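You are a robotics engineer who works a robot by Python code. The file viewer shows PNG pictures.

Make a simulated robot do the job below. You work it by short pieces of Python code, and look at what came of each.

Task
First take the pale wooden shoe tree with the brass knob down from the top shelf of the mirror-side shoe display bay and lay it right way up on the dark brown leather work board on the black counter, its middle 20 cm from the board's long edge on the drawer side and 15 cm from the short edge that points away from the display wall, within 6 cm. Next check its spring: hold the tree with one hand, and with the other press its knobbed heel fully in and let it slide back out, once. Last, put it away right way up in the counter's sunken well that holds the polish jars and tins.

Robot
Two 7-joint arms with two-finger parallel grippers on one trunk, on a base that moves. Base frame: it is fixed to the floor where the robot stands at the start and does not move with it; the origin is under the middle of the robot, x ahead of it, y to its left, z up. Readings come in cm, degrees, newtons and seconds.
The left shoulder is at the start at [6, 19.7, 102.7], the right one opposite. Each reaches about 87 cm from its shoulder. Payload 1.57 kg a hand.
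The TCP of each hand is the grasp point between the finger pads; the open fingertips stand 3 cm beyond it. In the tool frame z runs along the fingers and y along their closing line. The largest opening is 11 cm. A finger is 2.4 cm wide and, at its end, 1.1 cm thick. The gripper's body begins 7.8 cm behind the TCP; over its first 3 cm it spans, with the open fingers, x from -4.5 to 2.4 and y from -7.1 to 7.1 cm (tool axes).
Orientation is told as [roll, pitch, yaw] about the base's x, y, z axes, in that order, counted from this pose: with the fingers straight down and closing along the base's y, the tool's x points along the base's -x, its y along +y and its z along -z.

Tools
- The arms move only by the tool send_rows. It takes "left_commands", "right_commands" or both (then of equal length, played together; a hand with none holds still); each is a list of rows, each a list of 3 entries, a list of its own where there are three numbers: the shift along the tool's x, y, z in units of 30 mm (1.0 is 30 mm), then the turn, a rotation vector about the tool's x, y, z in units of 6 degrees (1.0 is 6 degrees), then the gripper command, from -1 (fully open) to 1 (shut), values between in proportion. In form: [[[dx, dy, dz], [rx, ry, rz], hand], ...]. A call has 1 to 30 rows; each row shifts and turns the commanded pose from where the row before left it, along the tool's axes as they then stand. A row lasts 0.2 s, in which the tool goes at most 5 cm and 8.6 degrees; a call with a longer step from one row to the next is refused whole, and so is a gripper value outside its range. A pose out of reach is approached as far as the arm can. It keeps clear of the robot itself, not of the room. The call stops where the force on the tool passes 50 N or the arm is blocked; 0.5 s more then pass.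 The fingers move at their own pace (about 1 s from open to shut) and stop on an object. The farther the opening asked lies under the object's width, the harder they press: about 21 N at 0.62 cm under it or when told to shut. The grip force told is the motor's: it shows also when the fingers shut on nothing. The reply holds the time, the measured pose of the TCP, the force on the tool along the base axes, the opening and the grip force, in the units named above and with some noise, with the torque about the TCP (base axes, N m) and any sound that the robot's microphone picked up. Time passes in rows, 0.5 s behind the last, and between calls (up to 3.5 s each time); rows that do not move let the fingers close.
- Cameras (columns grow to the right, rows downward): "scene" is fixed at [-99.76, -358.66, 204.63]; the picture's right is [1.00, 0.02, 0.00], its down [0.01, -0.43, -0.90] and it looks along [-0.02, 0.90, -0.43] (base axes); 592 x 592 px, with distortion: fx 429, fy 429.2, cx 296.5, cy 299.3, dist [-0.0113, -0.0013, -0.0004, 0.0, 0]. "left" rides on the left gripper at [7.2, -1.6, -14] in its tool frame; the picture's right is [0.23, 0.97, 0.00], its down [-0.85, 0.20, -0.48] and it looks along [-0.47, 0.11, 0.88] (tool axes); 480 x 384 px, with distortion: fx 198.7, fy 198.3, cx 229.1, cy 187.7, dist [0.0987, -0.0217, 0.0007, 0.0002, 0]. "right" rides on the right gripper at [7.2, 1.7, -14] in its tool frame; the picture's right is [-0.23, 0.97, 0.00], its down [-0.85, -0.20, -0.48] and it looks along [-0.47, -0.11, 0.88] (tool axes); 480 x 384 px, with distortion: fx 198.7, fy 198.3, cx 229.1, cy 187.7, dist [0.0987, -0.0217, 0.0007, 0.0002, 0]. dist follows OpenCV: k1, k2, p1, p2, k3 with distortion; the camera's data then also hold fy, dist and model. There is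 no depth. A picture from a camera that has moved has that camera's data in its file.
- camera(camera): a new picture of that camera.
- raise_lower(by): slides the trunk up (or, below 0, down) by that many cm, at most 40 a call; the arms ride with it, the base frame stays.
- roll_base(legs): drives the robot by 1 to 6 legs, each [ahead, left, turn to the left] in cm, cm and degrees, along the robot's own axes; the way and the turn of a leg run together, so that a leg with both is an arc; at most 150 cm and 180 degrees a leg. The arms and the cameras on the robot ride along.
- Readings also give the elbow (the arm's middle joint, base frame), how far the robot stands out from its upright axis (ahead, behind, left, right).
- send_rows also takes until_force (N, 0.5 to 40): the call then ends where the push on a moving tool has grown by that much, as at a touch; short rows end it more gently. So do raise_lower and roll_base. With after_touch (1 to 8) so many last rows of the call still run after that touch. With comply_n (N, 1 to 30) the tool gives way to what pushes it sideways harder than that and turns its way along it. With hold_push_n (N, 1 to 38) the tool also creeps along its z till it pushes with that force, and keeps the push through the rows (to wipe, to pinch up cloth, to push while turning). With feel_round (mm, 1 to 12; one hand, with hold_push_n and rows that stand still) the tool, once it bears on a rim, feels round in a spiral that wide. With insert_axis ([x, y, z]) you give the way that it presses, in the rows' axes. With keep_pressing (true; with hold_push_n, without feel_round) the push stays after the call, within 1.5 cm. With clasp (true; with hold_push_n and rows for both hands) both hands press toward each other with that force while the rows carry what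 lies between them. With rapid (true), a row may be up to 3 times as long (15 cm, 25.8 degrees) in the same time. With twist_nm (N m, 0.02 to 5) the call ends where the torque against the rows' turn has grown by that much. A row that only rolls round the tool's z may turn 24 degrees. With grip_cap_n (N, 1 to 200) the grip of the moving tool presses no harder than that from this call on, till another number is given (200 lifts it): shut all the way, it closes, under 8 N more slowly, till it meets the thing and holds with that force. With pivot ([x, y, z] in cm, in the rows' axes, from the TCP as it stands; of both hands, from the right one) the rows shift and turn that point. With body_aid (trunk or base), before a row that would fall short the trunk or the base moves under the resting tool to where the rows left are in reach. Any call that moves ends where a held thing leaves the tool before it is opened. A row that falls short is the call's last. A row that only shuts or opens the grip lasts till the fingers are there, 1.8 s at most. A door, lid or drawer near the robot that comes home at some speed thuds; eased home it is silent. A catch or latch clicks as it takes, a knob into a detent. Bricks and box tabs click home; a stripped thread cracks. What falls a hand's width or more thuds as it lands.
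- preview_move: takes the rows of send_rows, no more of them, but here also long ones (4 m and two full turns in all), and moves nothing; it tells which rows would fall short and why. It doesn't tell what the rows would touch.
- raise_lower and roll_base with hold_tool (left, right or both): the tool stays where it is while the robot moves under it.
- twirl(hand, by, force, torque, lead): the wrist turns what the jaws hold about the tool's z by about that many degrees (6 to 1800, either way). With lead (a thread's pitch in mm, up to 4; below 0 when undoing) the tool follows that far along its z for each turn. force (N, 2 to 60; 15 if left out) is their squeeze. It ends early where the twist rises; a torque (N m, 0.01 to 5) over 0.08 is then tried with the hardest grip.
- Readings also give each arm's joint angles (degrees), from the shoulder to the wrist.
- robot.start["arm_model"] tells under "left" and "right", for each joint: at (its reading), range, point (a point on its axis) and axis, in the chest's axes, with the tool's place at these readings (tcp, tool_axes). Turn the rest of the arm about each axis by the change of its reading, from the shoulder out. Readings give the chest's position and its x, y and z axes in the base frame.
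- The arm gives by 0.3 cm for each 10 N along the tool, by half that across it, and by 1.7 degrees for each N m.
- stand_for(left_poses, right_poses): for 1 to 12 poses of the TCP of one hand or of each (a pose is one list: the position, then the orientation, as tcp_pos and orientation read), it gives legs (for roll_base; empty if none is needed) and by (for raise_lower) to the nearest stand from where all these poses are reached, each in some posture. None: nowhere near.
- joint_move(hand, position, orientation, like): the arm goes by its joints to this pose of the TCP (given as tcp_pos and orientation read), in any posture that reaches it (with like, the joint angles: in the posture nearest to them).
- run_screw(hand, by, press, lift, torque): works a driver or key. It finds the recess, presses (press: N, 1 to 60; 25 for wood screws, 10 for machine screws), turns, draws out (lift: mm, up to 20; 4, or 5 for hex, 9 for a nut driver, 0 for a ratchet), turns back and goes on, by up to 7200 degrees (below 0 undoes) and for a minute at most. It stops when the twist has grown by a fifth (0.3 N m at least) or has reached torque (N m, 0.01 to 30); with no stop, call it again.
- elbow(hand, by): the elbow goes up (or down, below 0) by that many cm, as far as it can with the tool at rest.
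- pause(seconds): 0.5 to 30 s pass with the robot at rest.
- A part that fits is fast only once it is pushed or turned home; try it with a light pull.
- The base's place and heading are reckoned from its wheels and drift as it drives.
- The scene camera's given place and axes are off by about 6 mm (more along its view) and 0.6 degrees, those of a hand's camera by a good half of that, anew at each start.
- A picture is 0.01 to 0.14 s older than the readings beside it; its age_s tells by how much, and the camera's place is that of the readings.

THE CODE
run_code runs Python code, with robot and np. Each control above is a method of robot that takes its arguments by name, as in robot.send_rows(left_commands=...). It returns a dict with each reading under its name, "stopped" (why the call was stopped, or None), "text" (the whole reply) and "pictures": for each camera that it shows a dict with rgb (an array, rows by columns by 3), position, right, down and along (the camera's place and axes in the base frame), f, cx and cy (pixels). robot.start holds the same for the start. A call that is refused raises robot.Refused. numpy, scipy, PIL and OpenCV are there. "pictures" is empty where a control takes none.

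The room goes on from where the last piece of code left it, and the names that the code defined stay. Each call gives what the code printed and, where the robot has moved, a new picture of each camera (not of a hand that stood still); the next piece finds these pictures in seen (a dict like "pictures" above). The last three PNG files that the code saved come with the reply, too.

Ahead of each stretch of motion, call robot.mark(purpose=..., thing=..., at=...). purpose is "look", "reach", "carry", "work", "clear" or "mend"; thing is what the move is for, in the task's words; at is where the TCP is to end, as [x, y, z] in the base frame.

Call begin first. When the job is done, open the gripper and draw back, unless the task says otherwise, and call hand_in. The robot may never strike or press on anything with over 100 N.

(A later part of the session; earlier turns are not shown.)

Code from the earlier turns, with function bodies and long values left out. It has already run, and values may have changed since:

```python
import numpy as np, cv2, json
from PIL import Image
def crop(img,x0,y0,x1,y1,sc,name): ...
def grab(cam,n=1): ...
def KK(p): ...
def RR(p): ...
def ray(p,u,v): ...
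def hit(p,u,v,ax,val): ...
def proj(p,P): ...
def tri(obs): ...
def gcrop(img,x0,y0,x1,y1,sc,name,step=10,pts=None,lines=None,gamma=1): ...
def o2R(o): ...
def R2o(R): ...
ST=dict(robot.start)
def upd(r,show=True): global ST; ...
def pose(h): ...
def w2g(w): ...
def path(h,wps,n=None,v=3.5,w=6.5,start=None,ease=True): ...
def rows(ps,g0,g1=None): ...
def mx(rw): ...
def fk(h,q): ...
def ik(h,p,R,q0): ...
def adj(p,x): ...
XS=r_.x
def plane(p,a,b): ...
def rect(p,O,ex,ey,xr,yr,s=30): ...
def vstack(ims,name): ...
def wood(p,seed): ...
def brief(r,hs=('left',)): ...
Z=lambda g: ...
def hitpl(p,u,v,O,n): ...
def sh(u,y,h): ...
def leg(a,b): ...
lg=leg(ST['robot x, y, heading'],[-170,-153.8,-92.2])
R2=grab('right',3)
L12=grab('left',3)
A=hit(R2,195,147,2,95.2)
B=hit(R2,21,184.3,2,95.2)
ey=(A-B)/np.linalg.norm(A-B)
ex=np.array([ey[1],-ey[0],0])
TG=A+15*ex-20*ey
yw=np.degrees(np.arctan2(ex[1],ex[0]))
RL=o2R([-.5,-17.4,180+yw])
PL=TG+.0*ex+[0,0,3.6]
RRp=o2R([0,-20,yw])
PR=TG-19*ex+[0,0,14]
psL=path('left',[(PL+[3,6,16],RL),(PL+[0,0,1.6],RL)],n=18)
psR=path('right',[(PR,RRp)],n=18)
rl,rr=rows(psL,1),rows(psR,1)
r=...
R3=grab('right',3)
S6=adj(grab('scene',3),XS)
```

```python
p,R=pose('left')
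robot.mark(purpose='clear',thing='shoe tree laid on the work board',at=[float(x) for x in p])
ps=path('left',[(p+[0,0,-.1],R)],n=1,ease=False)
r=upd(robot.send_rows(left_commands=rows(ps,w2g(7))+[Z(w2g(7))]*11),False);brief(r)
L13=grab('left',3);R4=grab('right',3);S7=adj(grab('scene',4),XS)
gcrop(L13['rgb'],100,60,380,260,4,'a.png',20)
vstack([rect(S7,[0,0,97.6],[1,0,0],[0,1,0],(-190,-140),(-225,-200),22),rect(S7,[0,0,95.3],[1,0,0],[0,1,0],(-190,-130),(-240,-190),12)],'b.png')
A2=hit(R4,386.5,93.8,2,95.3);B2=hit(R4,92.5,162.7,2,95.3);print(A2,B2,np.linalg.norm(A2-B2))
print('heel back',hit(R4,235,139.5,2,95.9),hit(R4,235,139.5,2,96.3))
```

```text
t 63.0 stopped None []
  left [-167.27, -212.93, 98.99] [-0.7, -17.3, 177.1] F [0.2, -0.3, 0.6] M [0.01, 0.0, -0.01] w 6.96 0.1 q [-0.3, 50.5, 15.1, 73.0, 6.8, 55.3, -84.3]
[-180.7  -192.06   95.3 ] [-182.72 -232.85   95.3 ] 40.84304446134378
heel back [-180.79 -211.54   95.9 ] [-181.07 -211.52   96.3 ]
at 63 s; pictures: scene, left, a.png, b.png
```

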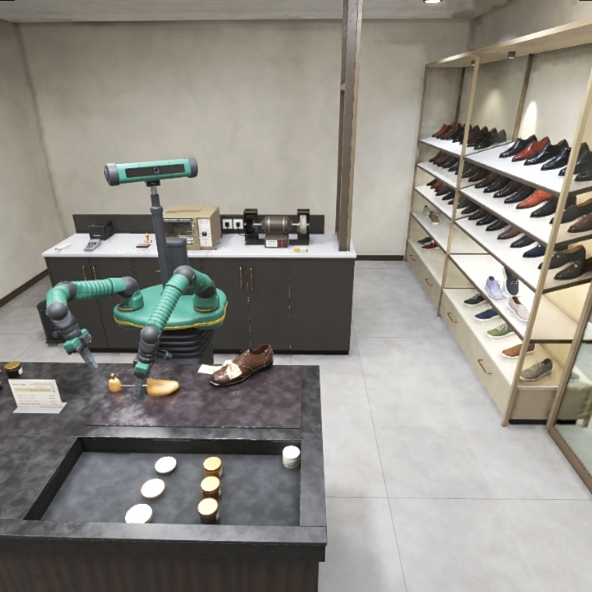

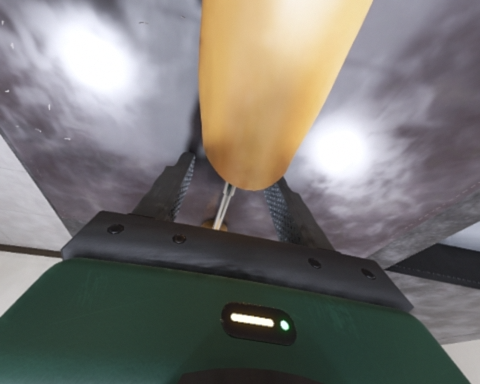

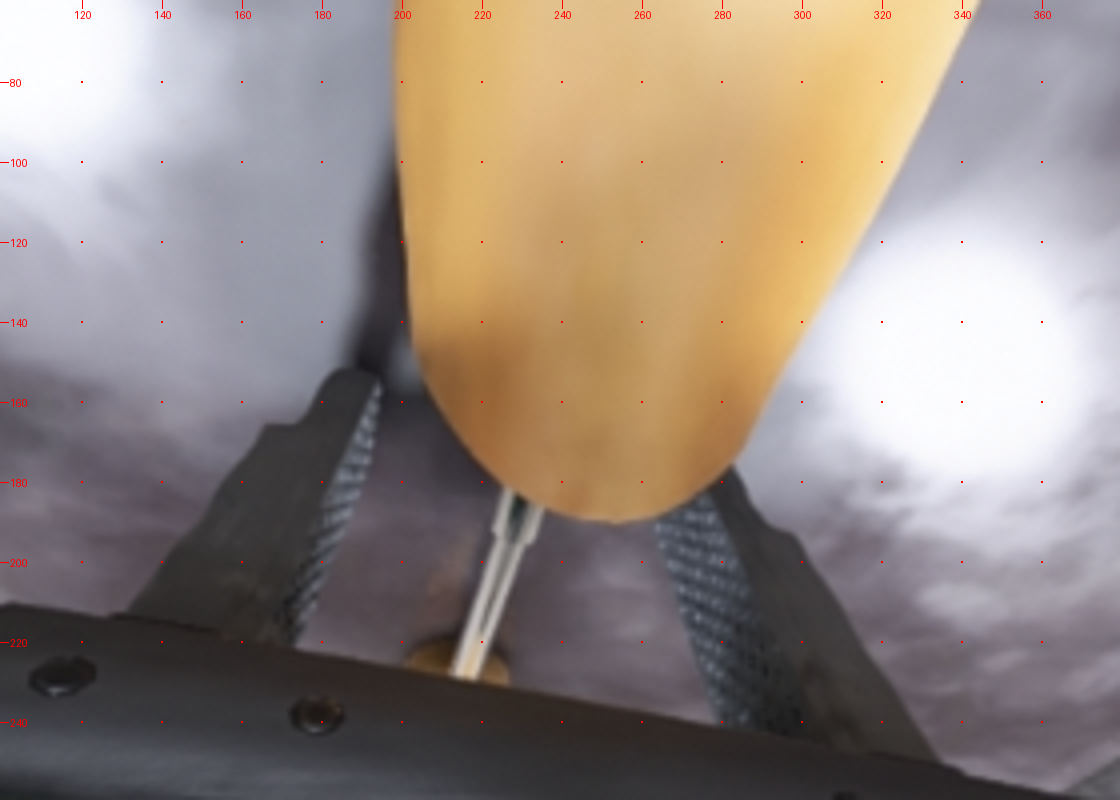

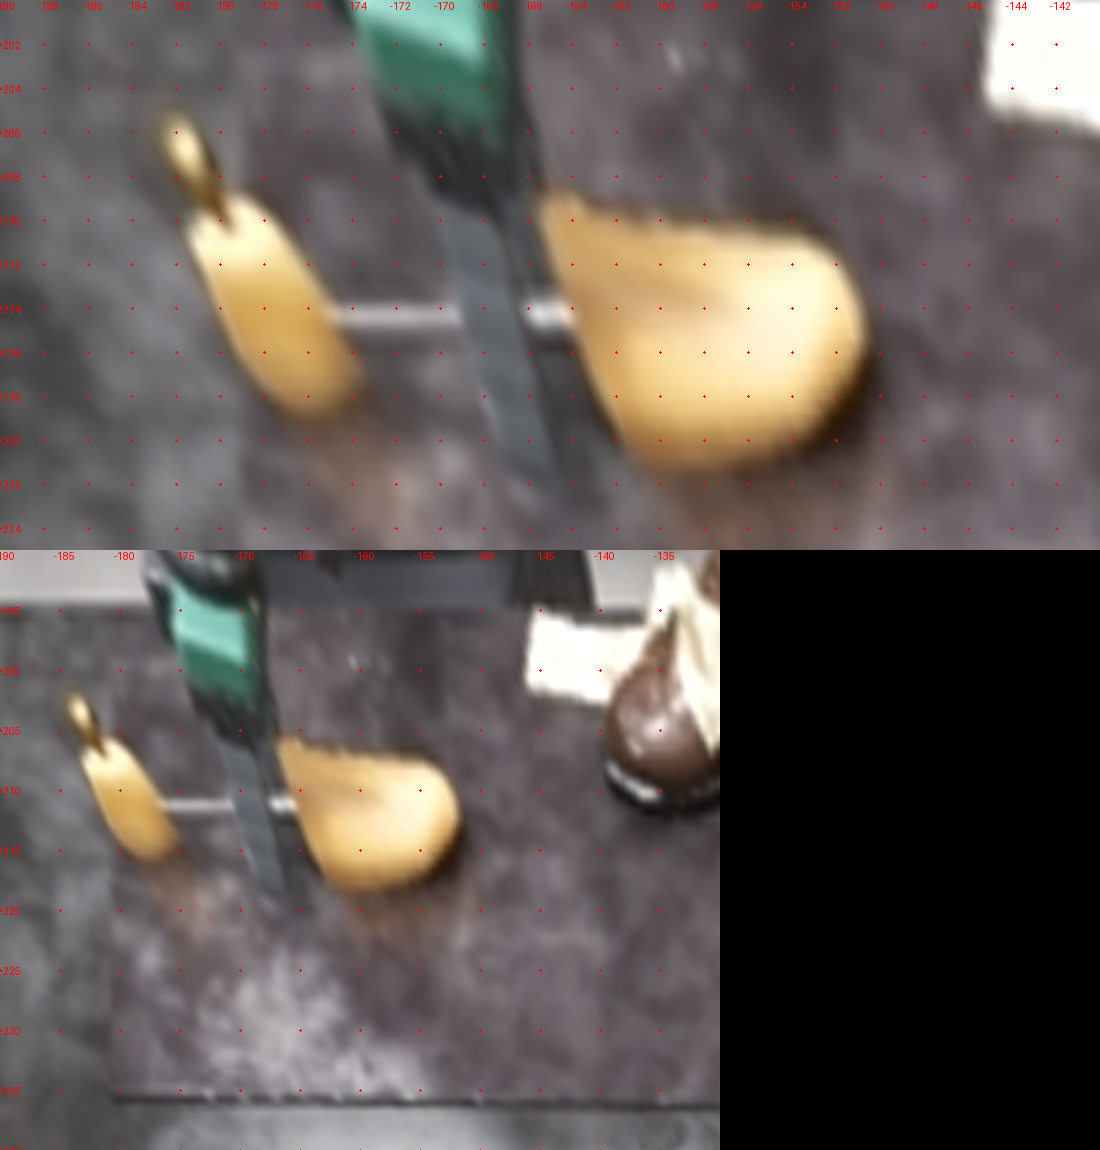

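```python
PP=np.array([-184.7,-211.7,100.1])
psR=path('right',[(PP+[-.7,-.1,3.5],RRp),(PP,RRp)],n=8)
rr=rows(psR,1)+[Z(1)]*3;rl=[Z(w2g(7))]*6+[Z(1)]*5
t=robot.preview_move(left_commands=rl,right_commands=rr)['text'];print(t)
if t.startswith('every'):
    robot.mark(purpose='reach',thing='knobbed heel of the shoe tree, while the left hand holds the tree',at=[float(x) for x in PP])
    r=upd(robot.send_rows(left_commands=rl,right_commands=rr))
    R5=grab('right',3);L14=grab('left',3);S8=adj(grab('scene',4),XS)
    gcrop(R5['rgb'],160,100,320,240,6,'a.png',20)
    vstack([rect(S8,[0,-214.4,0],[1,0,0],[0,0,1],(-190,-145),(92,112),24)],'b.png')
```

```text
every row is in reach
time: 65.9
left_tcp_pos: [-167.32, -212.95, 98.98]
left_orientation: [-0.5, -17.4, 176.9]
left_contact_force: [0.3, 0.8, -0.3]
left_mean force: [0.42, 0.39, -0.11]
left_moment: [-0.02, -0.03, 0.03]
left_gripper_width: 1.27
left_grip_force: 21.2
left_joint angles: [-0.2, 50.4, 15.2, 73.3, 6.9, 54.9, -84.5]
left_elbow: [-150.94, -186.55, 136.02]
right_tcp_pos: [-184.69, -211.65, 100.22]
right_orientation: [-0.1, -19.8, -2.7]
right_contact_force: [0.2, 0.2, -0.1]
right_mean force: [0.11, 0.05, -0.2]
right_moment: [0.0, -0.01, 0.0]
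right_gripper_width: 0.0
right_grip_force: 16.1
right_joint angles: [41.5, 80.8, 86.6, 78.1, -64.1, 76.9, -55.9]
right_elbow: [-207.14, -183.38, 123.45]
left joints allow a turn about the tool's z of: [120.0, -270.0]
right joints allow a turn about the tool's z of: [280.0, -120.0]
trunk travel left (down, up): [-68.2, 30.8]
robot x, y, heading: [-168.17, -153.69, -92.8]
stands out: [65.0, 33.0, 30.7, 44.7]
chest position: [-168.39, -153.97, 118.57]
chest axes: [[-0.0464, -0.9989, -0.0032], [0.9989, -0.0464, 0.0007], [-0.0009, -0.0032, 1.0]]
at 66 s; pictures: scene, right, left, a.png, b.png
```

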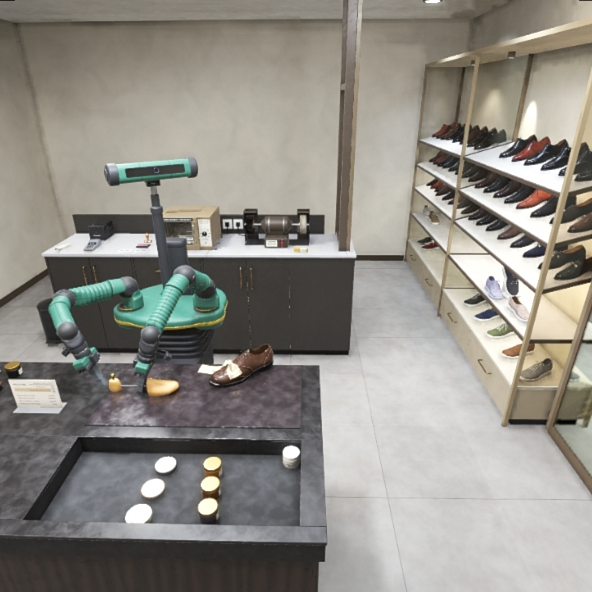

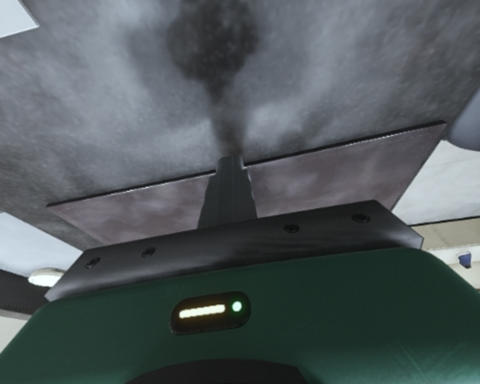

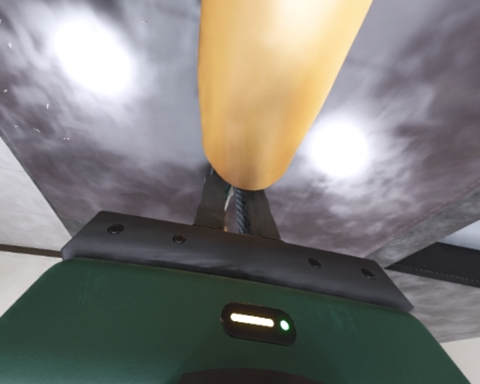

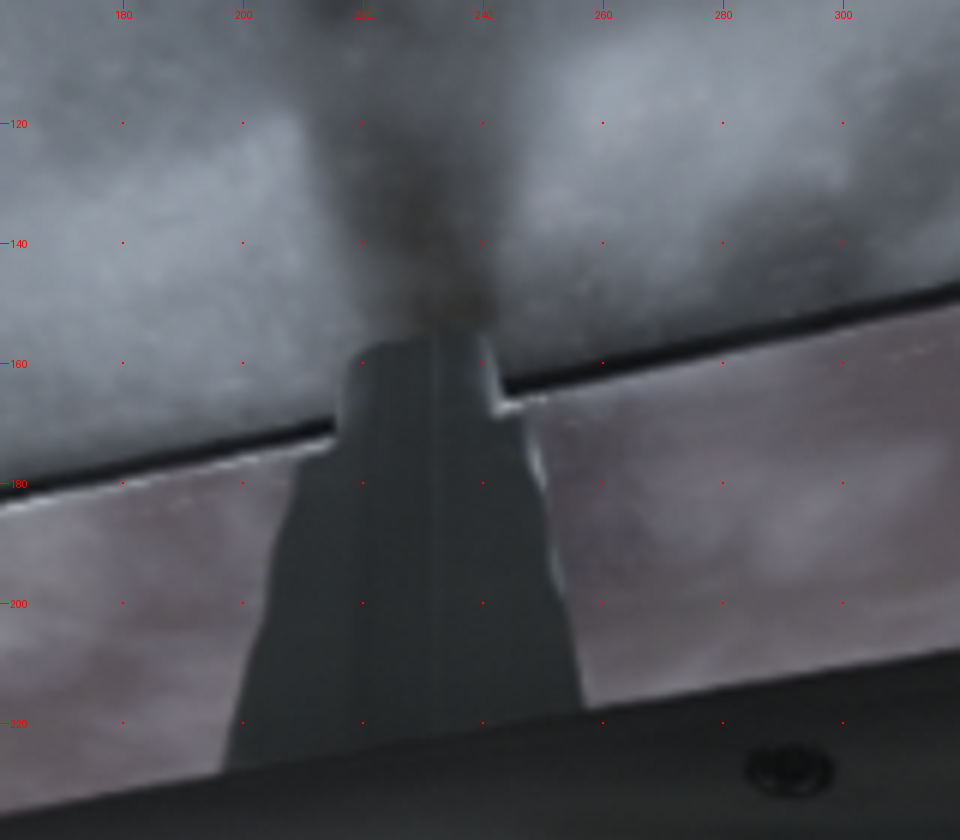

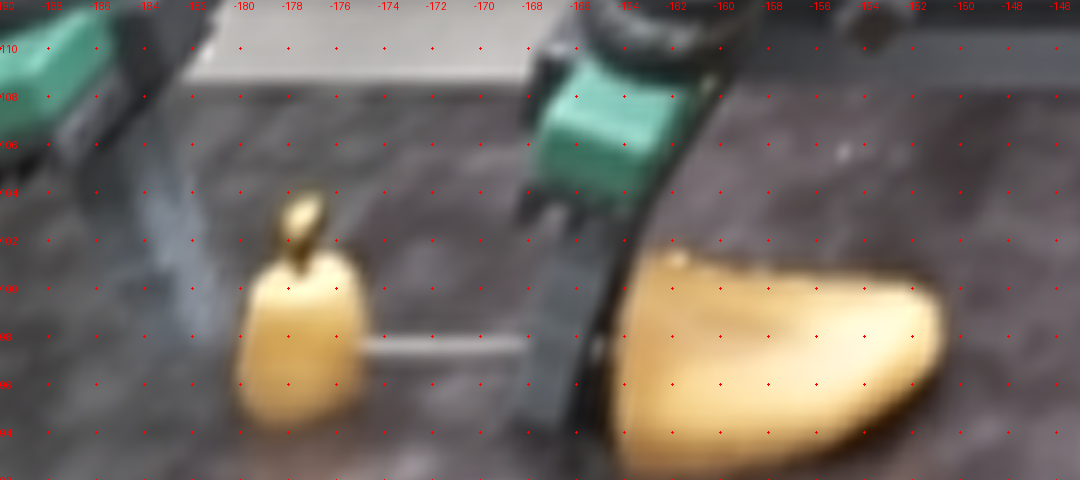

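```python
pl,Rl_=pose('left');ax=np.array([np.cos(np.radians(-3.0)),np.sin(np.radians(-3.0)),0])
p,R=pose('right');P0=p.copy()
ps=path('right',[(p+1.0*ax+[0,-.25,-.1],R),(p+2.7*ax+[0,-.25,-.1],R)],n=8)
robot.mark(purpose='work',thing='press the knobbed heel fully in',at=[float(x) for x in p+4.5*ax])
r=upd(robot.send_rows(right_commands=rows(ps,1),until_force=20),False);brief(r,('left','right'))
print('travel',(pose('right')[0]-P0)@ax,(pose('left')[0]-pl)@ax)
L15=grab('left',2);S9=adj(grab('scene',4),XS)
side=lambda S:rect(S,[0,-214.4,0],[1,0,0],[0,0,1],(-190,-145),(92,108),24)
vstack([side(S8),side(S9)],'b.png')
```

```text
t 68.0 stopped None []
  left [-166.92, -213.16, 98.97] [-0.4, -17.1, 177.3] F [10.4, -1.2, 0.2] M [-0.01, -0.08, 0.08] w 1.27 20.7 q [0.0, 50.3, 15.0, 73.3, 6.7, 55.0, -84.4]
  right [-182.48, -212.15, 100.0] [0.0, -19.4, -2.9] F [-11.7, 1.1, 2.1] M [0.04, 0.2, 0.03] w 0.0 16.3 q [38.1, 80.2, 85.5, 76.9, -64.0, 76.0, -53.8]
travel 2.233139249929088 0.41044236471285384
at 68 s; pictures: scene, right, left, b.png
```

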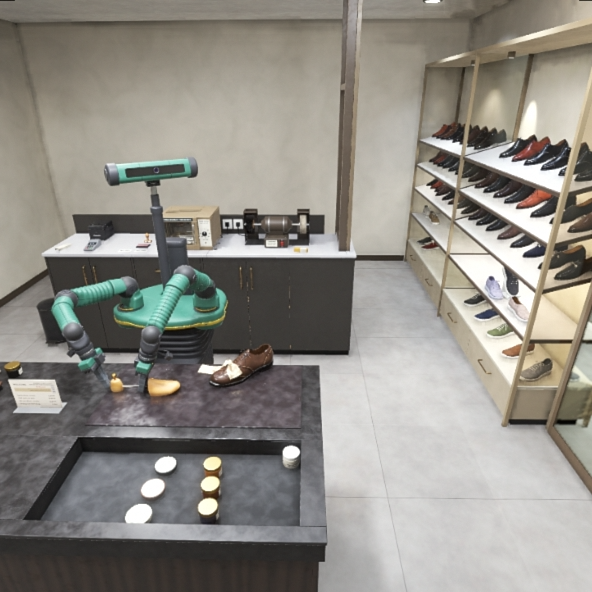

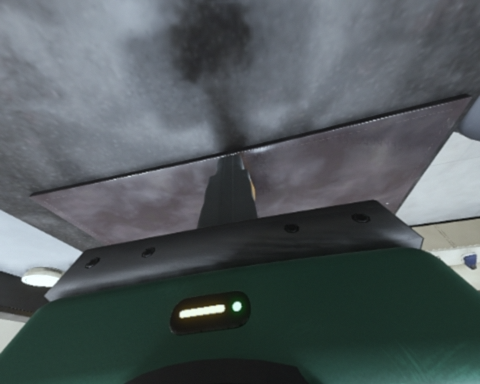

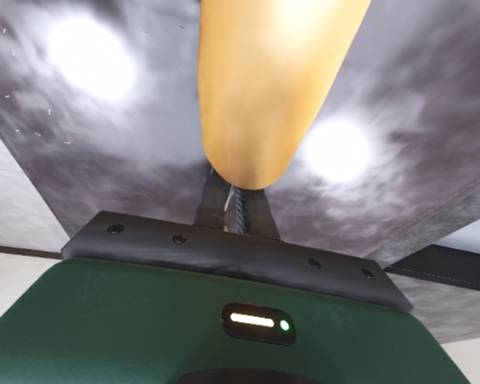

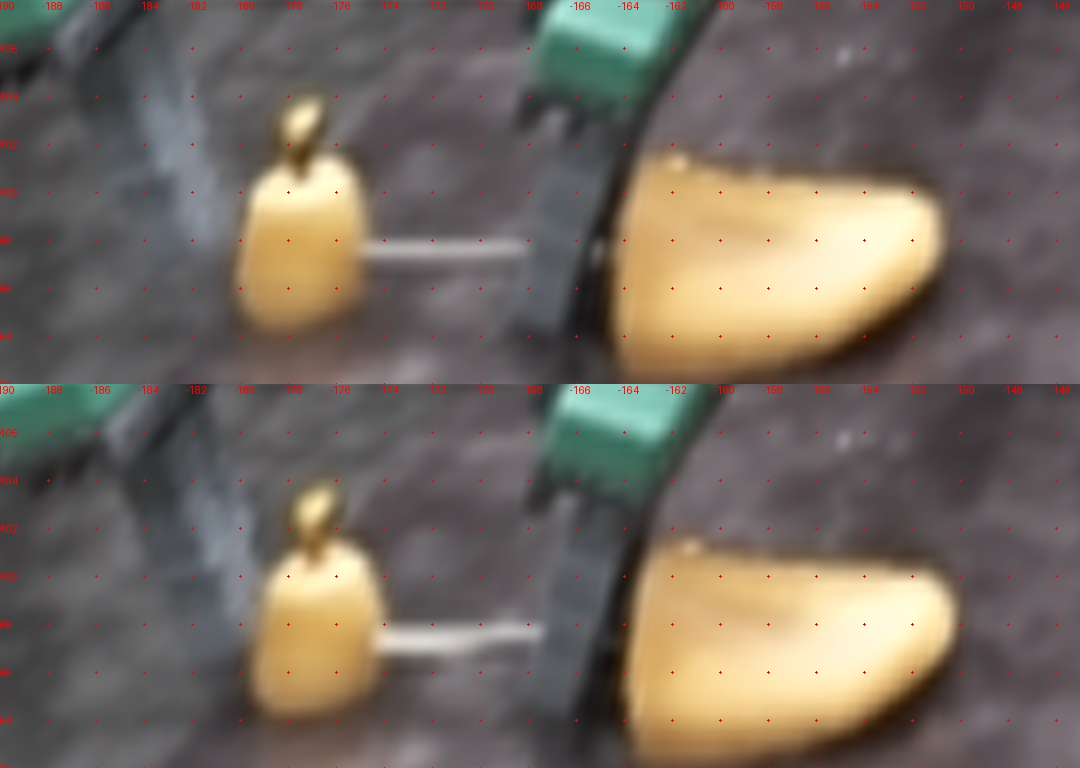

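```python
def meas(S):
    im=np.array(rect(S,[0,-214.4,0],[1,0,0],[0,0,1],(-185.5,-140.5),(94.5,105.5),19)).astype(float)
    w=np.clip((im[...,0]-im[...,2]-25)/40,0,1)*(im[...,1]>60)
    band=w[int((105.5-99.3)*19):int((105.5-96.8)*19)].mean(0);xs=-185.5+np.arange(len(band))/19
    e=np.where(np.diff((band>.5).astype(int))!=0)[0];return xs[e]
print(meas(S8),meas(S9))
def push(d,uf=None,n=3,dy=0,dz=0):
    global r
    p,R=pose('right');ps=path('right',[(p+d*ax+[0,dy,dz],R)],n=n,ease=False)
    kw={} if uf is None else {'until_force':uf}
    r=upd(robot.send_rows(right_commands=rows(ps,1),**kw),False);brief(r,('left','right'))
    a,b=(pose('right')[0]-P0)@ax,(pose('left')[0]-pl)@ax;print('travel',a,b,a-b)
    L=grab('left',2);S=adj(grab('scene',4),XS);print(meas(S));return L,S
L16,S10=push(.8,dy=.12)
vstack([side(S8),side(S9),side(S10)],'b.png')
Image.fromarray(np.hstack([x['rgb'][130:240,180:300] for x in (L14,L15,L16)])).resize((1200,367),Image.BICUBIC).save('a.png')
```

```text
[-179.97 -174.76 -164.34 -154.82 -153.13 -150.82] [-179.29 -174.03 -163.82 -154.39 -152.5  -150.24]
t 68.9 stopped None []
  left [-166.63, -213.09, 99.0] [-0.4, -17.0, 177.2] F [12.9, -0.7, 0.0] M [-0.01, -0.09, 0.04] w 1.27 20.6 q [0.1, 50.3, 14.9, 73.3, 6.6, 55.0, -84.5]
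  right [-181.79, -212.15, 100.08] [-0.1, -19.3, -2.9] F [-14.4, 0.0, 3.3] M [0.04, 0.3, -0.05] w 0.0 16.2 q [37.5, 79.9, 85.3, 77.3, -64.0, 75.6, -52.9]
travel 2.9221936289097417 0.6963814128546666 2.225812216055075
[-178.76 -173.39 -163.76 -154.29 -152.39 -150.18]
at 69 s; pictures: scene, right, b.png, a.png
```

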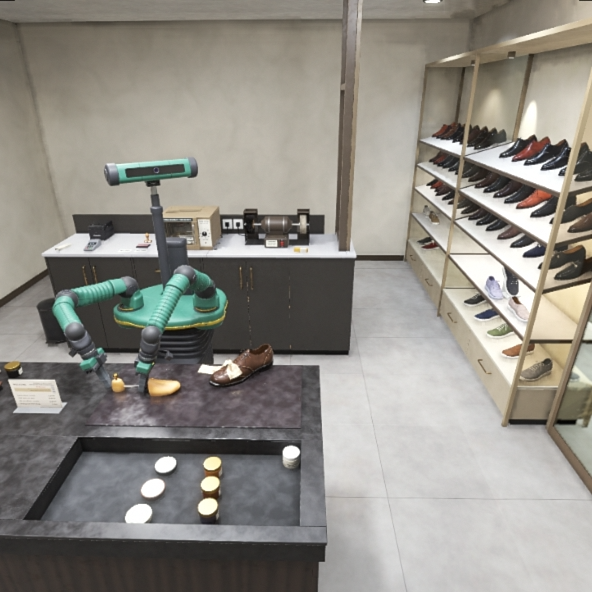

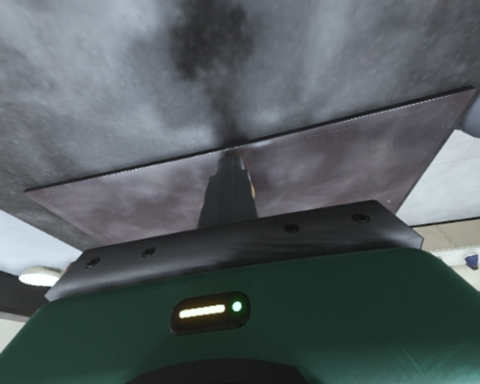

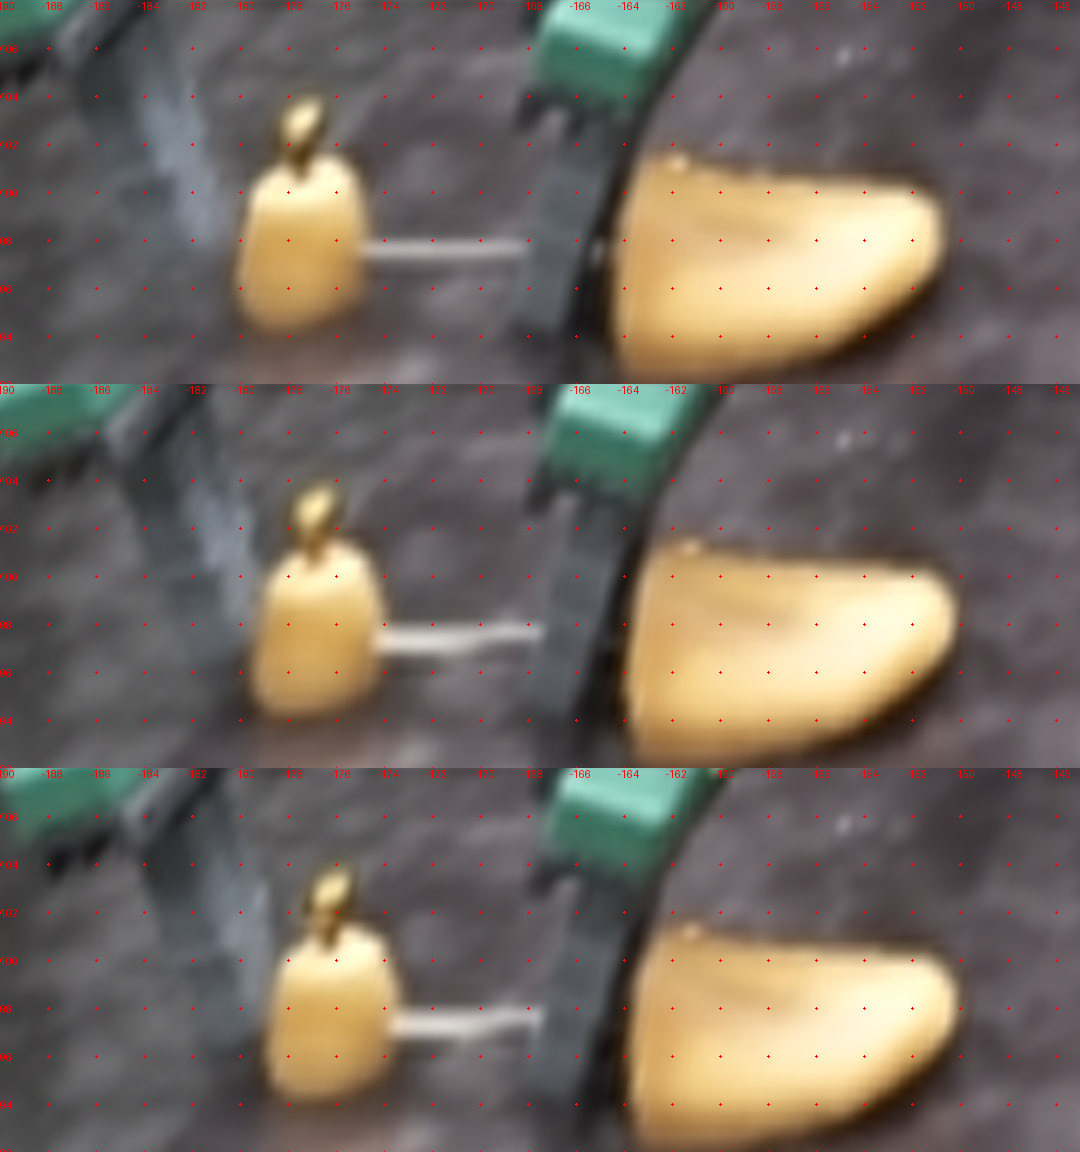

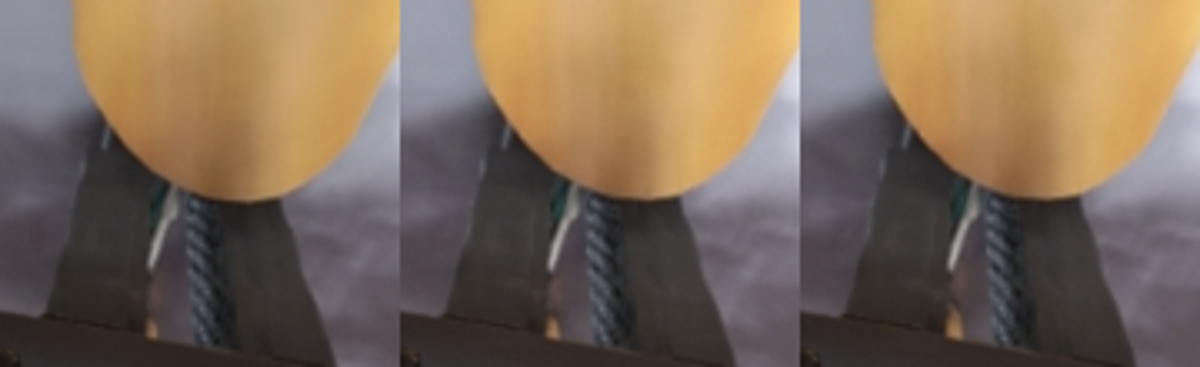

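```python
L17,S11=push(1.9,uf=13,n=6,dy=.05)
vstack([side(S8),side(S10),side(S11)],'b.png')
Image.fromarray(np.hstack([x['rgb'][130:240,180:300] for x in (L14,L16,L17)])).resize((1200,367),Image.BICUBIC).save('a.png')
```

```text
t 70.5 stopped None []
  left [-166.81, -213.14, 99.13] [-0.4, -17.1, 177.4] F [9.8, -1.9, 0.7] M [-0.03, -0.08, 0.19] w 0.81 21.8 q [0.1, 50.2, 15.0, 73.3, 6.7, 55.0, -84.3]
  right [-179.82, -212.05, 100.03] [0.0, -19.2, -2.9] F [-11.2, 2.0, 1.7] M [0.01, 0.23, 0.0] w 0.0 15.7 q [35.3, 80.3, 85.9, 77.3, -65.0, 75.5, -50.5]
travel 4.884260216751956 0.5192448944109828 4.365015322340973
[-176.76 -171.5  -160.76 -154.61 -149.34 -147.34]
at 70 s; pictures: scene, right, left, b.png, a.png
```

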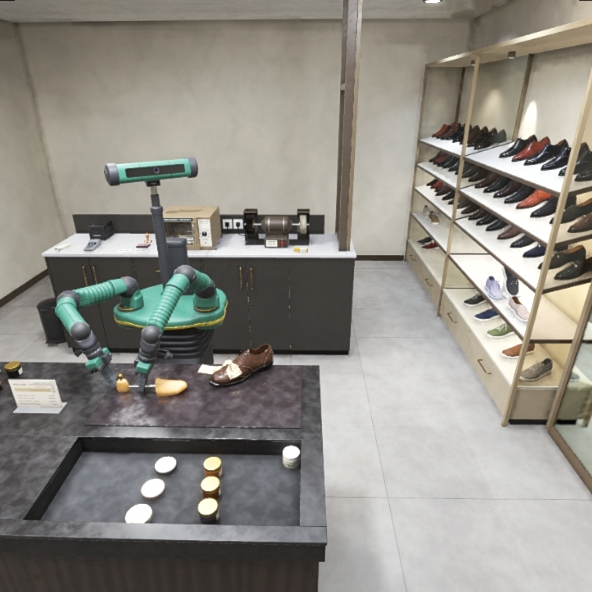

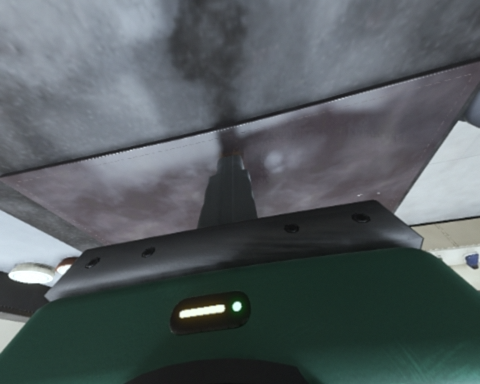

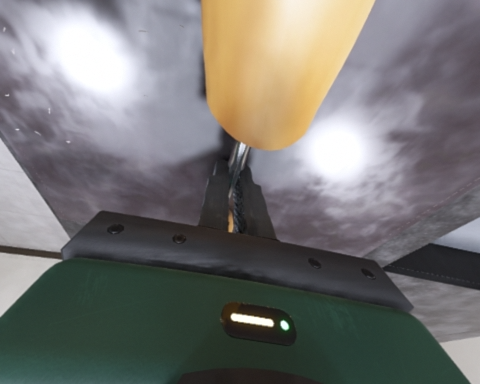

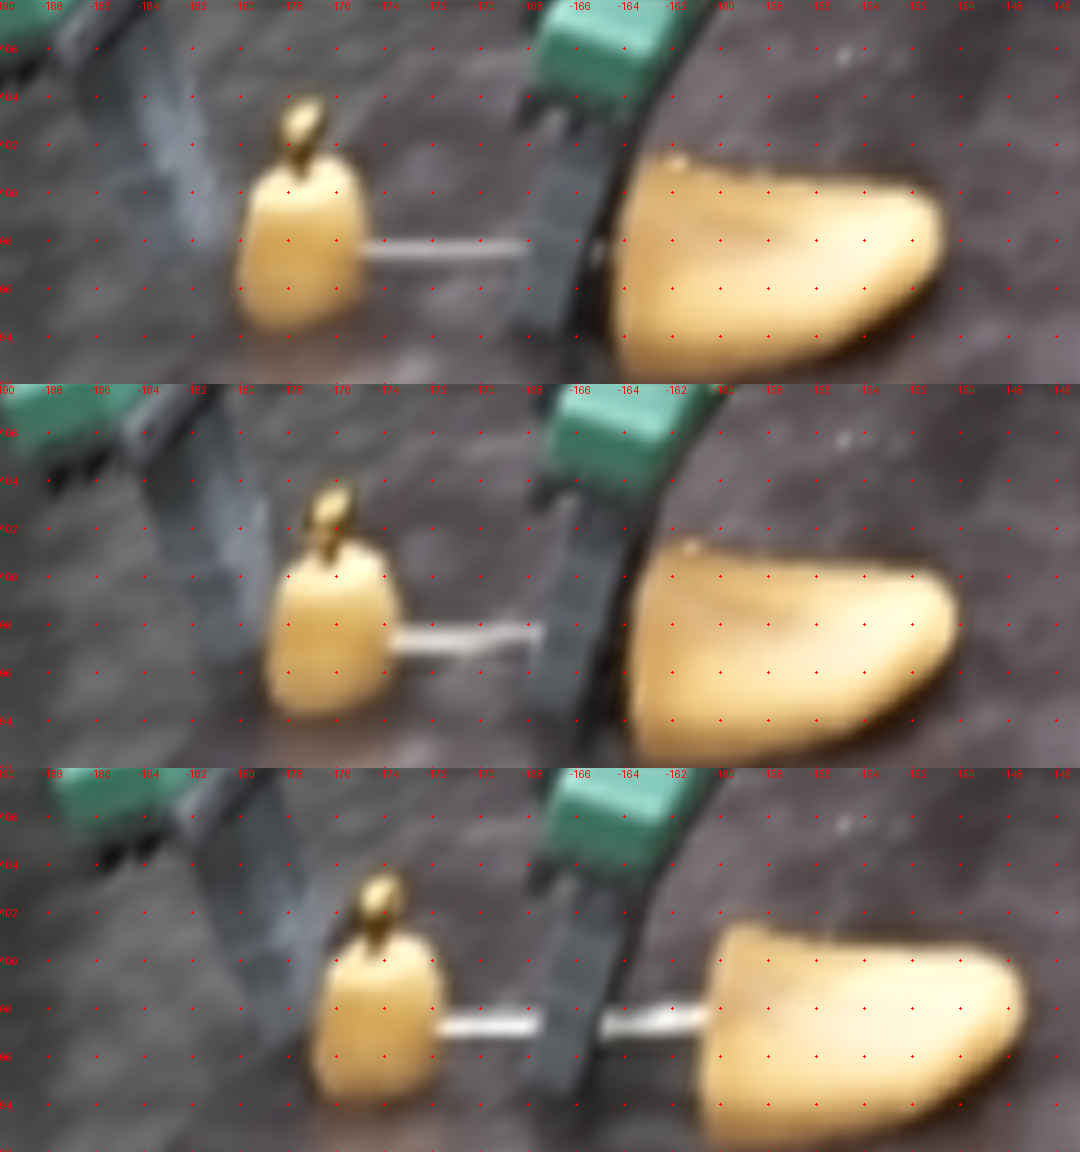

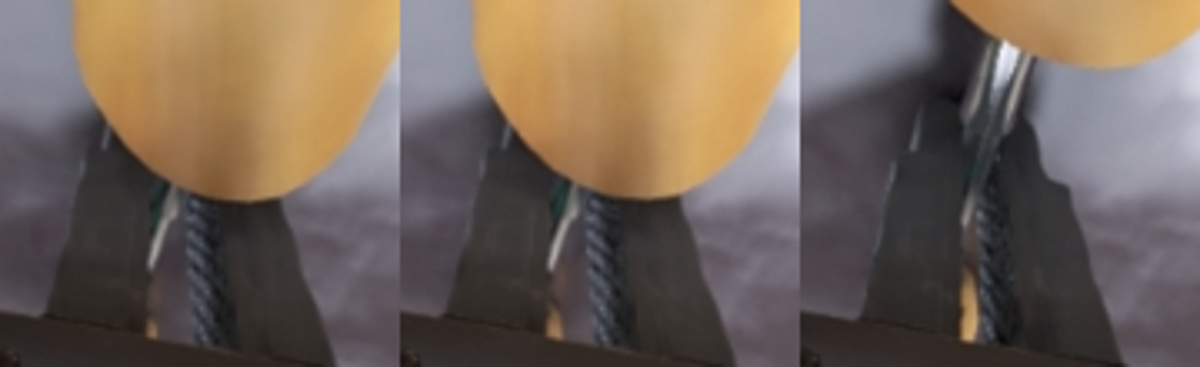

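```python
p,R=pose('left');p2,R2_=pose('right')
dl=np.array([0,0,0,.4,1.2,2.1,3.0,3.5]);dr=np.array([0,.5,1.1,1.7,2.55,3.45,4.35,4.85])
rl=rows([(p-d*ax,R) for d in dl],1);rr=rows([(p2-d*ax,R2_) for d in dr],1)
robot.mark(purpose='mend',thing='shoe tree that slid in the holding hand',at=[float(x) for x in p-4*ax])
r=upd(robot.send_rows(left_commands=rl+[Z(w2g(10.5))],right_commands=rr+[Z(1)]),False);brief(r,('left','right'))
L18=grab('left',2);S12=adj(grab('scene',4),XS);e=meas(S12);print(e)
if r['stopped'] is None and r['left_gripper_width']>5:
    tip=pl+ax*(14.7+(e[-1]+150.82));N=tip-1.2*ax;N[2]=99.1;RN=o2R([0,6,177]);print(N)
    p,R=pose('left')
    ps=path('left',[((p+N)/2+[0,0,1.8],[0,-6,177]),(N,RN)],n=10)
    rl=rows(ps,w2g(10.5));t=robot.preview_move(left_commands=rl)['text'];print(t)
    if t.startswith('every'):
        robot.mark(purpose='mend',thing='toe of the shoe tree, for a firmer hold',at=[float(x) for x in N])
        r=upd(robot.send_rows(left_commands=rl),False);brief(r,('left','right'))
        L19=grab('left',3);S13=adj(grab('scene',4),XS);print(meas(S13))
        vstack([rect(L19,[0,0,z],[1,0,0],[0,1,0],(-166,-146),(-220,-207),36) for z in (97.4,98.2)],'a.png')
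        vstack([side(S8),side(S12),side(S13)],'b.png')
```

```text
t 72.9 stopped None []
  left [-170.9, -212.81, 99.25] [-0.7, -17.7, 177.1] F [-0.3, 0.1, 0.4] M [-0.03, -0.01, 0.01] w 10.47 0.0 q [-4.0, 51.7, 15.3, 70.5, 6.5, 55.4, -80.6]
  right [-184.1, -211.8, 99.95] [0.0, -20.1, -2.7] F [0.3, 0.1, 0.0] M [0.02, 0.02, 0.01] w 0.0 15.8 q [40.8, 80.3, 85.7, 78.0, -63.3, 76.0, -55.7]
[-180.55 -175.18 -164.82 -159.5  -153.18 -151.29]
[-154.31 -213.63   99.1 ]
every row is in reach
t 75.4 stopped None []
  left [-154.11, -213.59, 98.93] [0.4, 6.2, 177.1] F [-0.6, 0.3, 0.5] M [0.02, -0.02, -0.01] w 10.47 0.0 q [-4.1, 47.2, 2.7, 75.7, -9.7, 57.7, -79.1]
  right [-184.06, -211.79, 99.95] [0.0, -20.1, -2.7] F [-0.1, -0.6, 0.2] M [0.01, -0.03, 0.0] w 0.0 15.5 q [40.8, 80.3, 85.7, 78.0, -63.3, 76.0, -55.7]
[-180.55 -175.18 -164.76 -161.87 -160.45 -157.55 -154.29 -151.34]
at 75 s; pictures: scene, right, left, a.png, b.png
```

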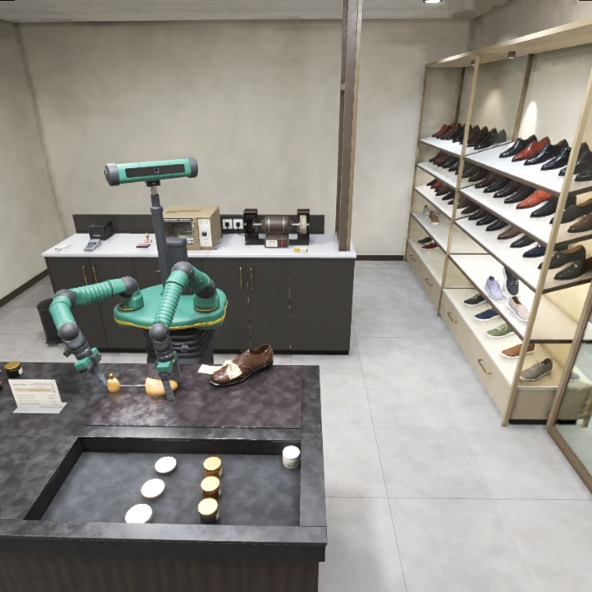

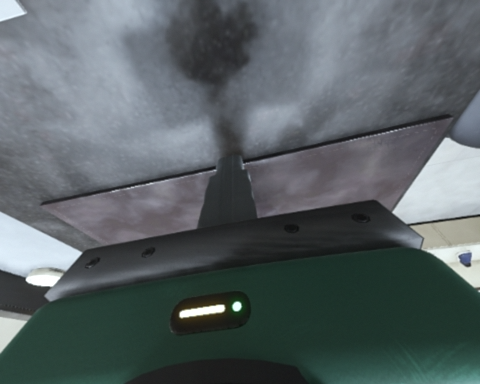

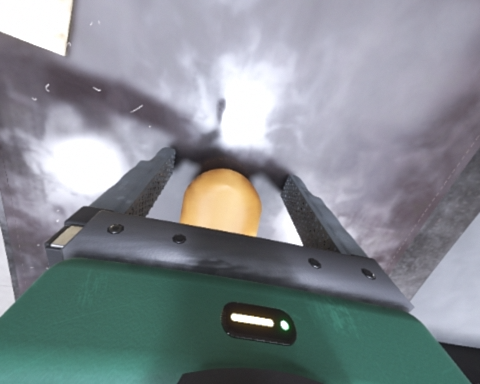

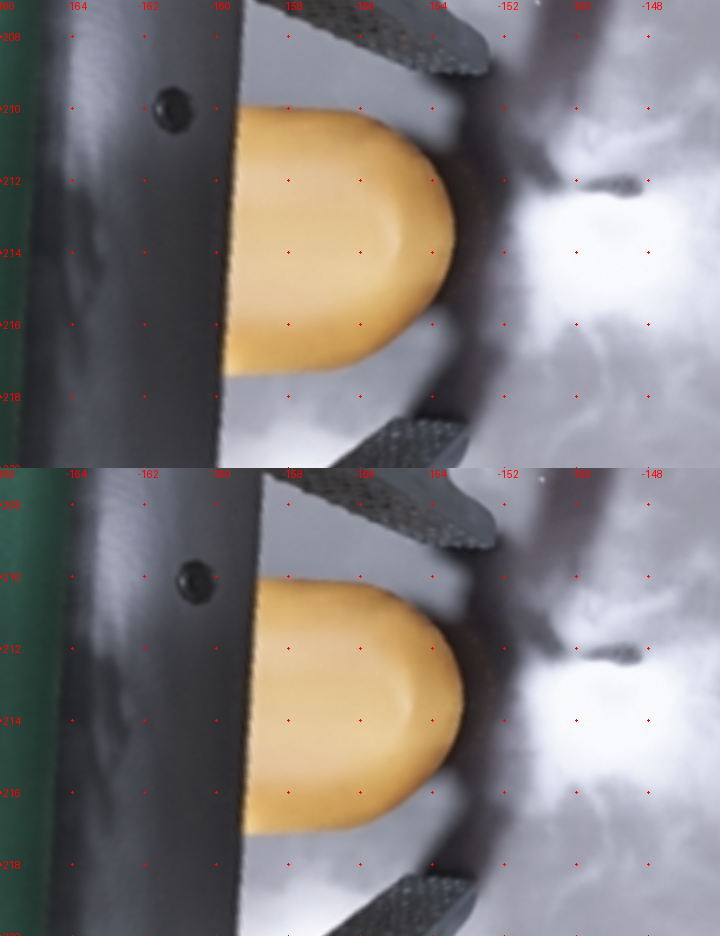

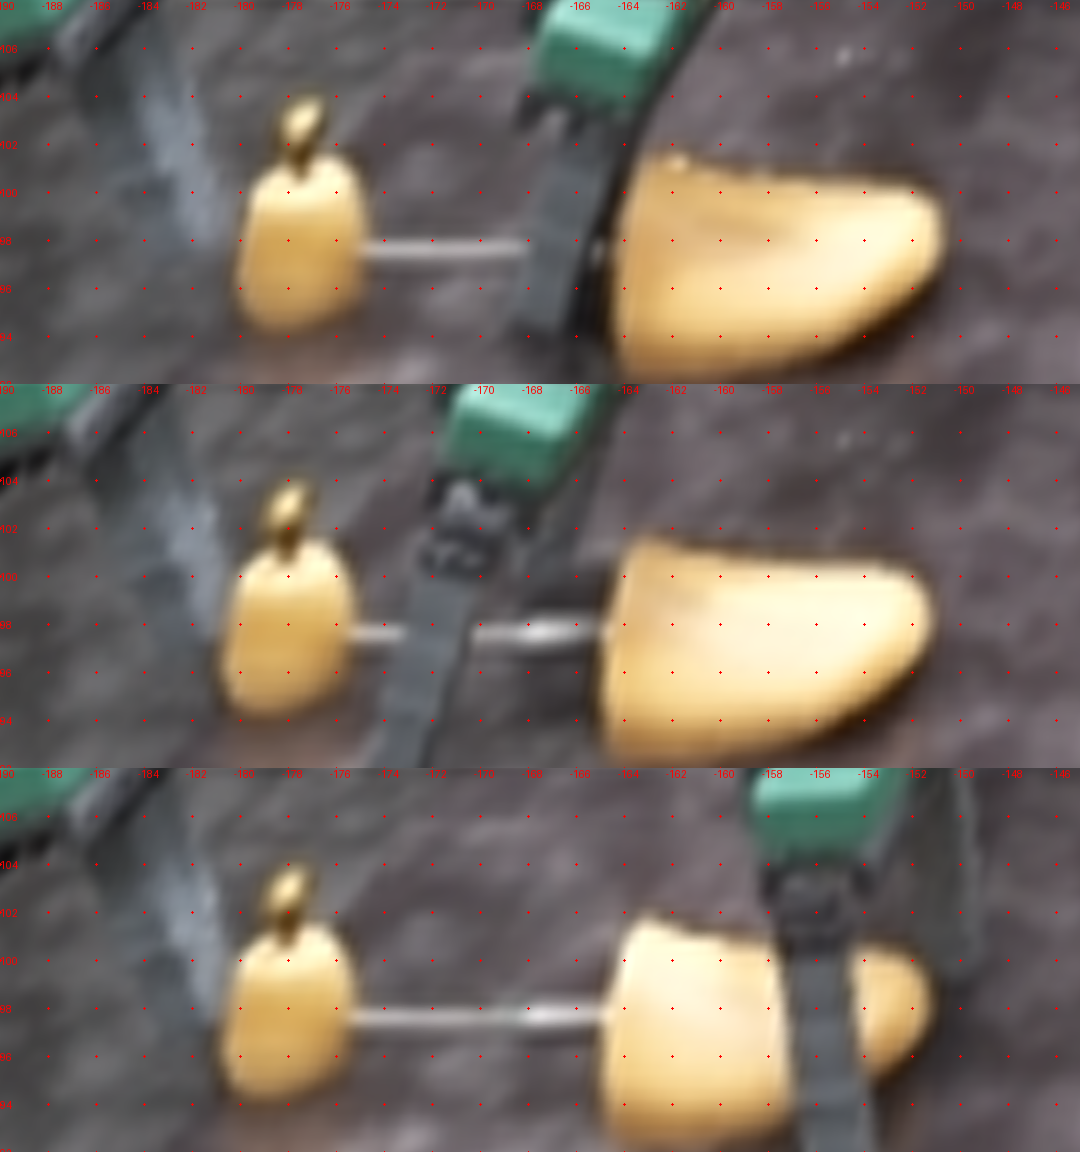

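```python
p,R=pose('left');ay=np.array([-ax[1],ax[0],0])
m=wood(L19,(222,180)).astype(np.uint8);m=cv2.morphologyEx(m,cv2.MORPH_CLOSE,np.ones((5,5),np.uint8)).astype(np.float32)
ys=np.arange(-5,5,.02);prev=None
for a in np.arange(1,-5.1,-.4):
    P=np.array([p[0],p[1],97.7])+a*ax+ys[:,None]*ay;uv=proj(L19,P).astype(np.float32)
    v=cv2.remap(cv2.GaussianBlur(m,(0,0),1),uv[None,:,0],uv[None,:,1],cv2.INTER_LINEAR)[0]>.5
    if v.any():
        lo,hi=ys[v].min(),ys[v].max()
        print(round(a,1),round(lo,2),round(hi,2),'w',round(hi-lo,2),'c',round((hi+lo)/2,2),None if prev is None else np.degrees(np.arctan([(prev[0]-lo)/.4,(hi-prev[1])/.4])).round());prev=(lo,hi)
```

```text
0.6 -1.1 1.1 w 2.2 c -0.0 None
0.2 -1.82 1.88 w 3.7 c 0.03 [61. 63.]
-0.2 -2.28 2.28 w 4.56 c -0.0 [49. 45.]
-0.6 -2.66 2.6 w 5.26 c -0.03 [44. 39.]
-1.0 -3.04 2.88 w 5.92 c -0.08 [44. 35.]
-1.4 -3.3 3.1 w 6.4 c -0.1 [33. 29.]
-1.8 -3.52 3.26 w 6.78 c -0.13 [29. 22.]
-2.2 -3.7 3.32 w 7.02 c -0.19 [24.  9.]
-2.6 -3.72 3.34 w 7.06 c -0.19 [3. 3.]
-3.0 -3.78 3.36 w 7.14 c -0.21 [9. 3.]
-3.4 -3.84 3.38 w 7.22 c -0.23 [9. 3.]
-3.8 -3.88 3.34 w 7.22 c -0.27 [ 6. -6.]
-4.2 -3.9 3.36 w 7.26 c -0.27 [3. 3.]
-4.6 -3.96 3.38 w 7.34 c -0.29 [9. 3.]
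-5.0 -4.0 3.34 w 7.34 c -0.33 [ 6. -6.]
at 75 s; pictures: none, as the robot has not moved
```

```python
p,R=pose('left');gN=w2g(5.5)
ps=path('left',[(p-.45*ax-.1*ay,R)],n=2,ease=False)
r=upd(robot.send_rows(left_commands=rows(ps,gN)+[Z(gN)]*3),False);brief(r,('left','right'))
L20=grab('left',2);S14=adj(grab('scene',4),XS);print(meas(S14))
vstack([rect(L,[0,0,97.7],[1,0,0],[0,1,0],(-166,-146),(-220,-207),36) for L in (L19,L20)],'a.png')
```

```text
t 76.4 stopped None []
  left [-154.42, -213.72, 99.05] [0.1, 6.5, 177.2] F [4.9, 0.6, 0.1] M [-0.06, -0.04, 0.0] w 5.81 7.5 q [-4.5, 47.6, 2.6, 75.0, -9.8, 58.4, -78.5]
  right [-184.21, -211.75, 100.09] [0.0, -19.9, -2.8] F [-4.0, -0.1, -0.7] M [0.0, 0.1, 0.03] w 0.0 16.5 q [40.8, 80.3, 85.7, 77.9, -63.3, 76.2, -55.8]
[-180.5  -175.24 -165.66 -162.97 -160.61 -156.55 -153.39 -152.29]
at 76 s; pictures: scene, left, a.png
```

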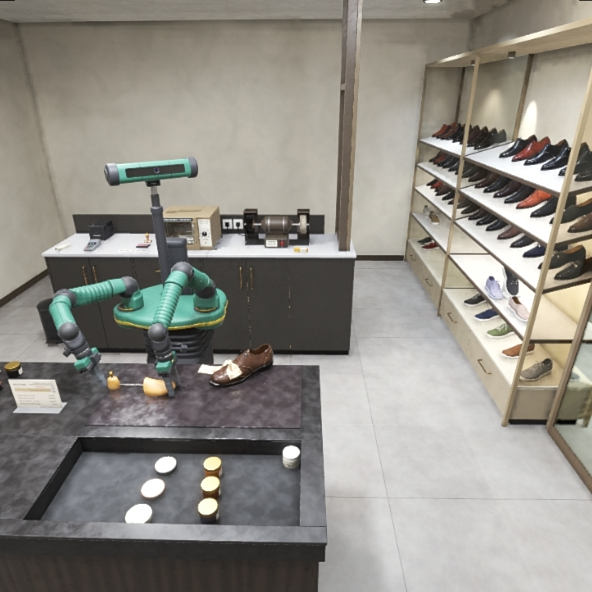

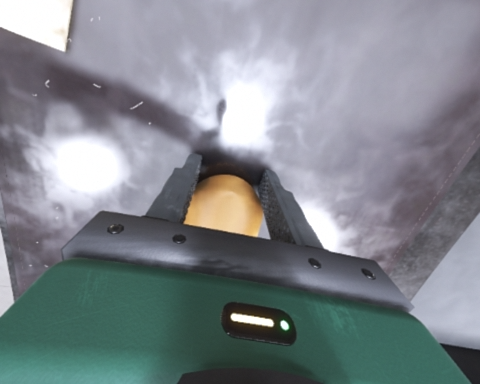

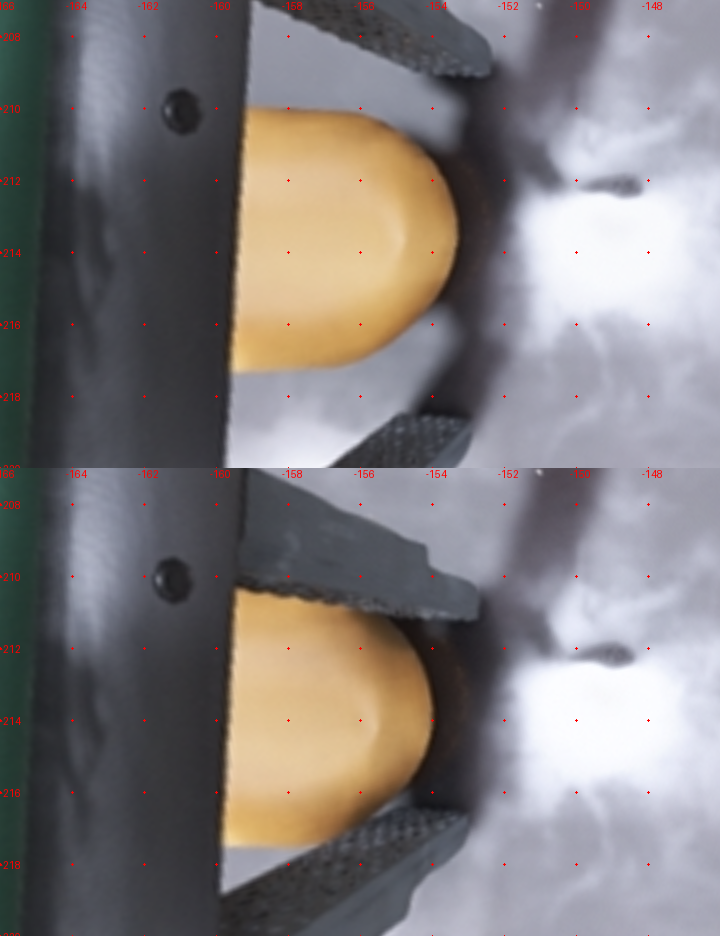

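```python
ax=np.array([np.cos(np.radians(-3.8)),np.sin(np.radians(-3.8)),0]);ay=np.array([-ax[1],ax[0],0])
P0=pose('right')[0];pl2=pl.copy();pl=pose('left')[0]
robot.mark(purpose='work',thing='press the knobbed heel fully in',at=[float(x) for x in P0+4*ax])
L21,S15=push(2.6,uf=20,n=8)
vstack([side(S13),side(S14),side(S15)],'b.png')
vstack([rect(L,[0,0,97.7],[1,0,0],[0,1,0],(-166,-146),(-220,-207),26) for L in (L20,L21)],'a.png')
```

```text
t 78.4 stopped None []
  left [-154.01, -213.77, 99.12] [0.0, 7.1, 177.4] F [13.3, -0.5, 0.9] M [0.02, -0.24, -0.05] w 5.75 7.3 q [-4.4, 47.7, 2.4, 74.9, -10.1, 58.4, -78.6]
  right [-182.21, -212.12, 99.97] [0.0, -19.0, -2.8] F [-15.0, 1.2, 0.0] M [0.01, 0.41, 0.12] w 0.0 15.8 q [37.8, 80.3, 85.8, 77.1, -64.6, 76.3, -53.2]
travel 2.0201242797321 0.41241229701973786 1.6077119827123623
[-178.71 -173.5  -165.18 -162.5  -160.55 -156.13 -152.92 -151.82]
at 78 s; pictures: scene, right, left, b.png, a.png
```

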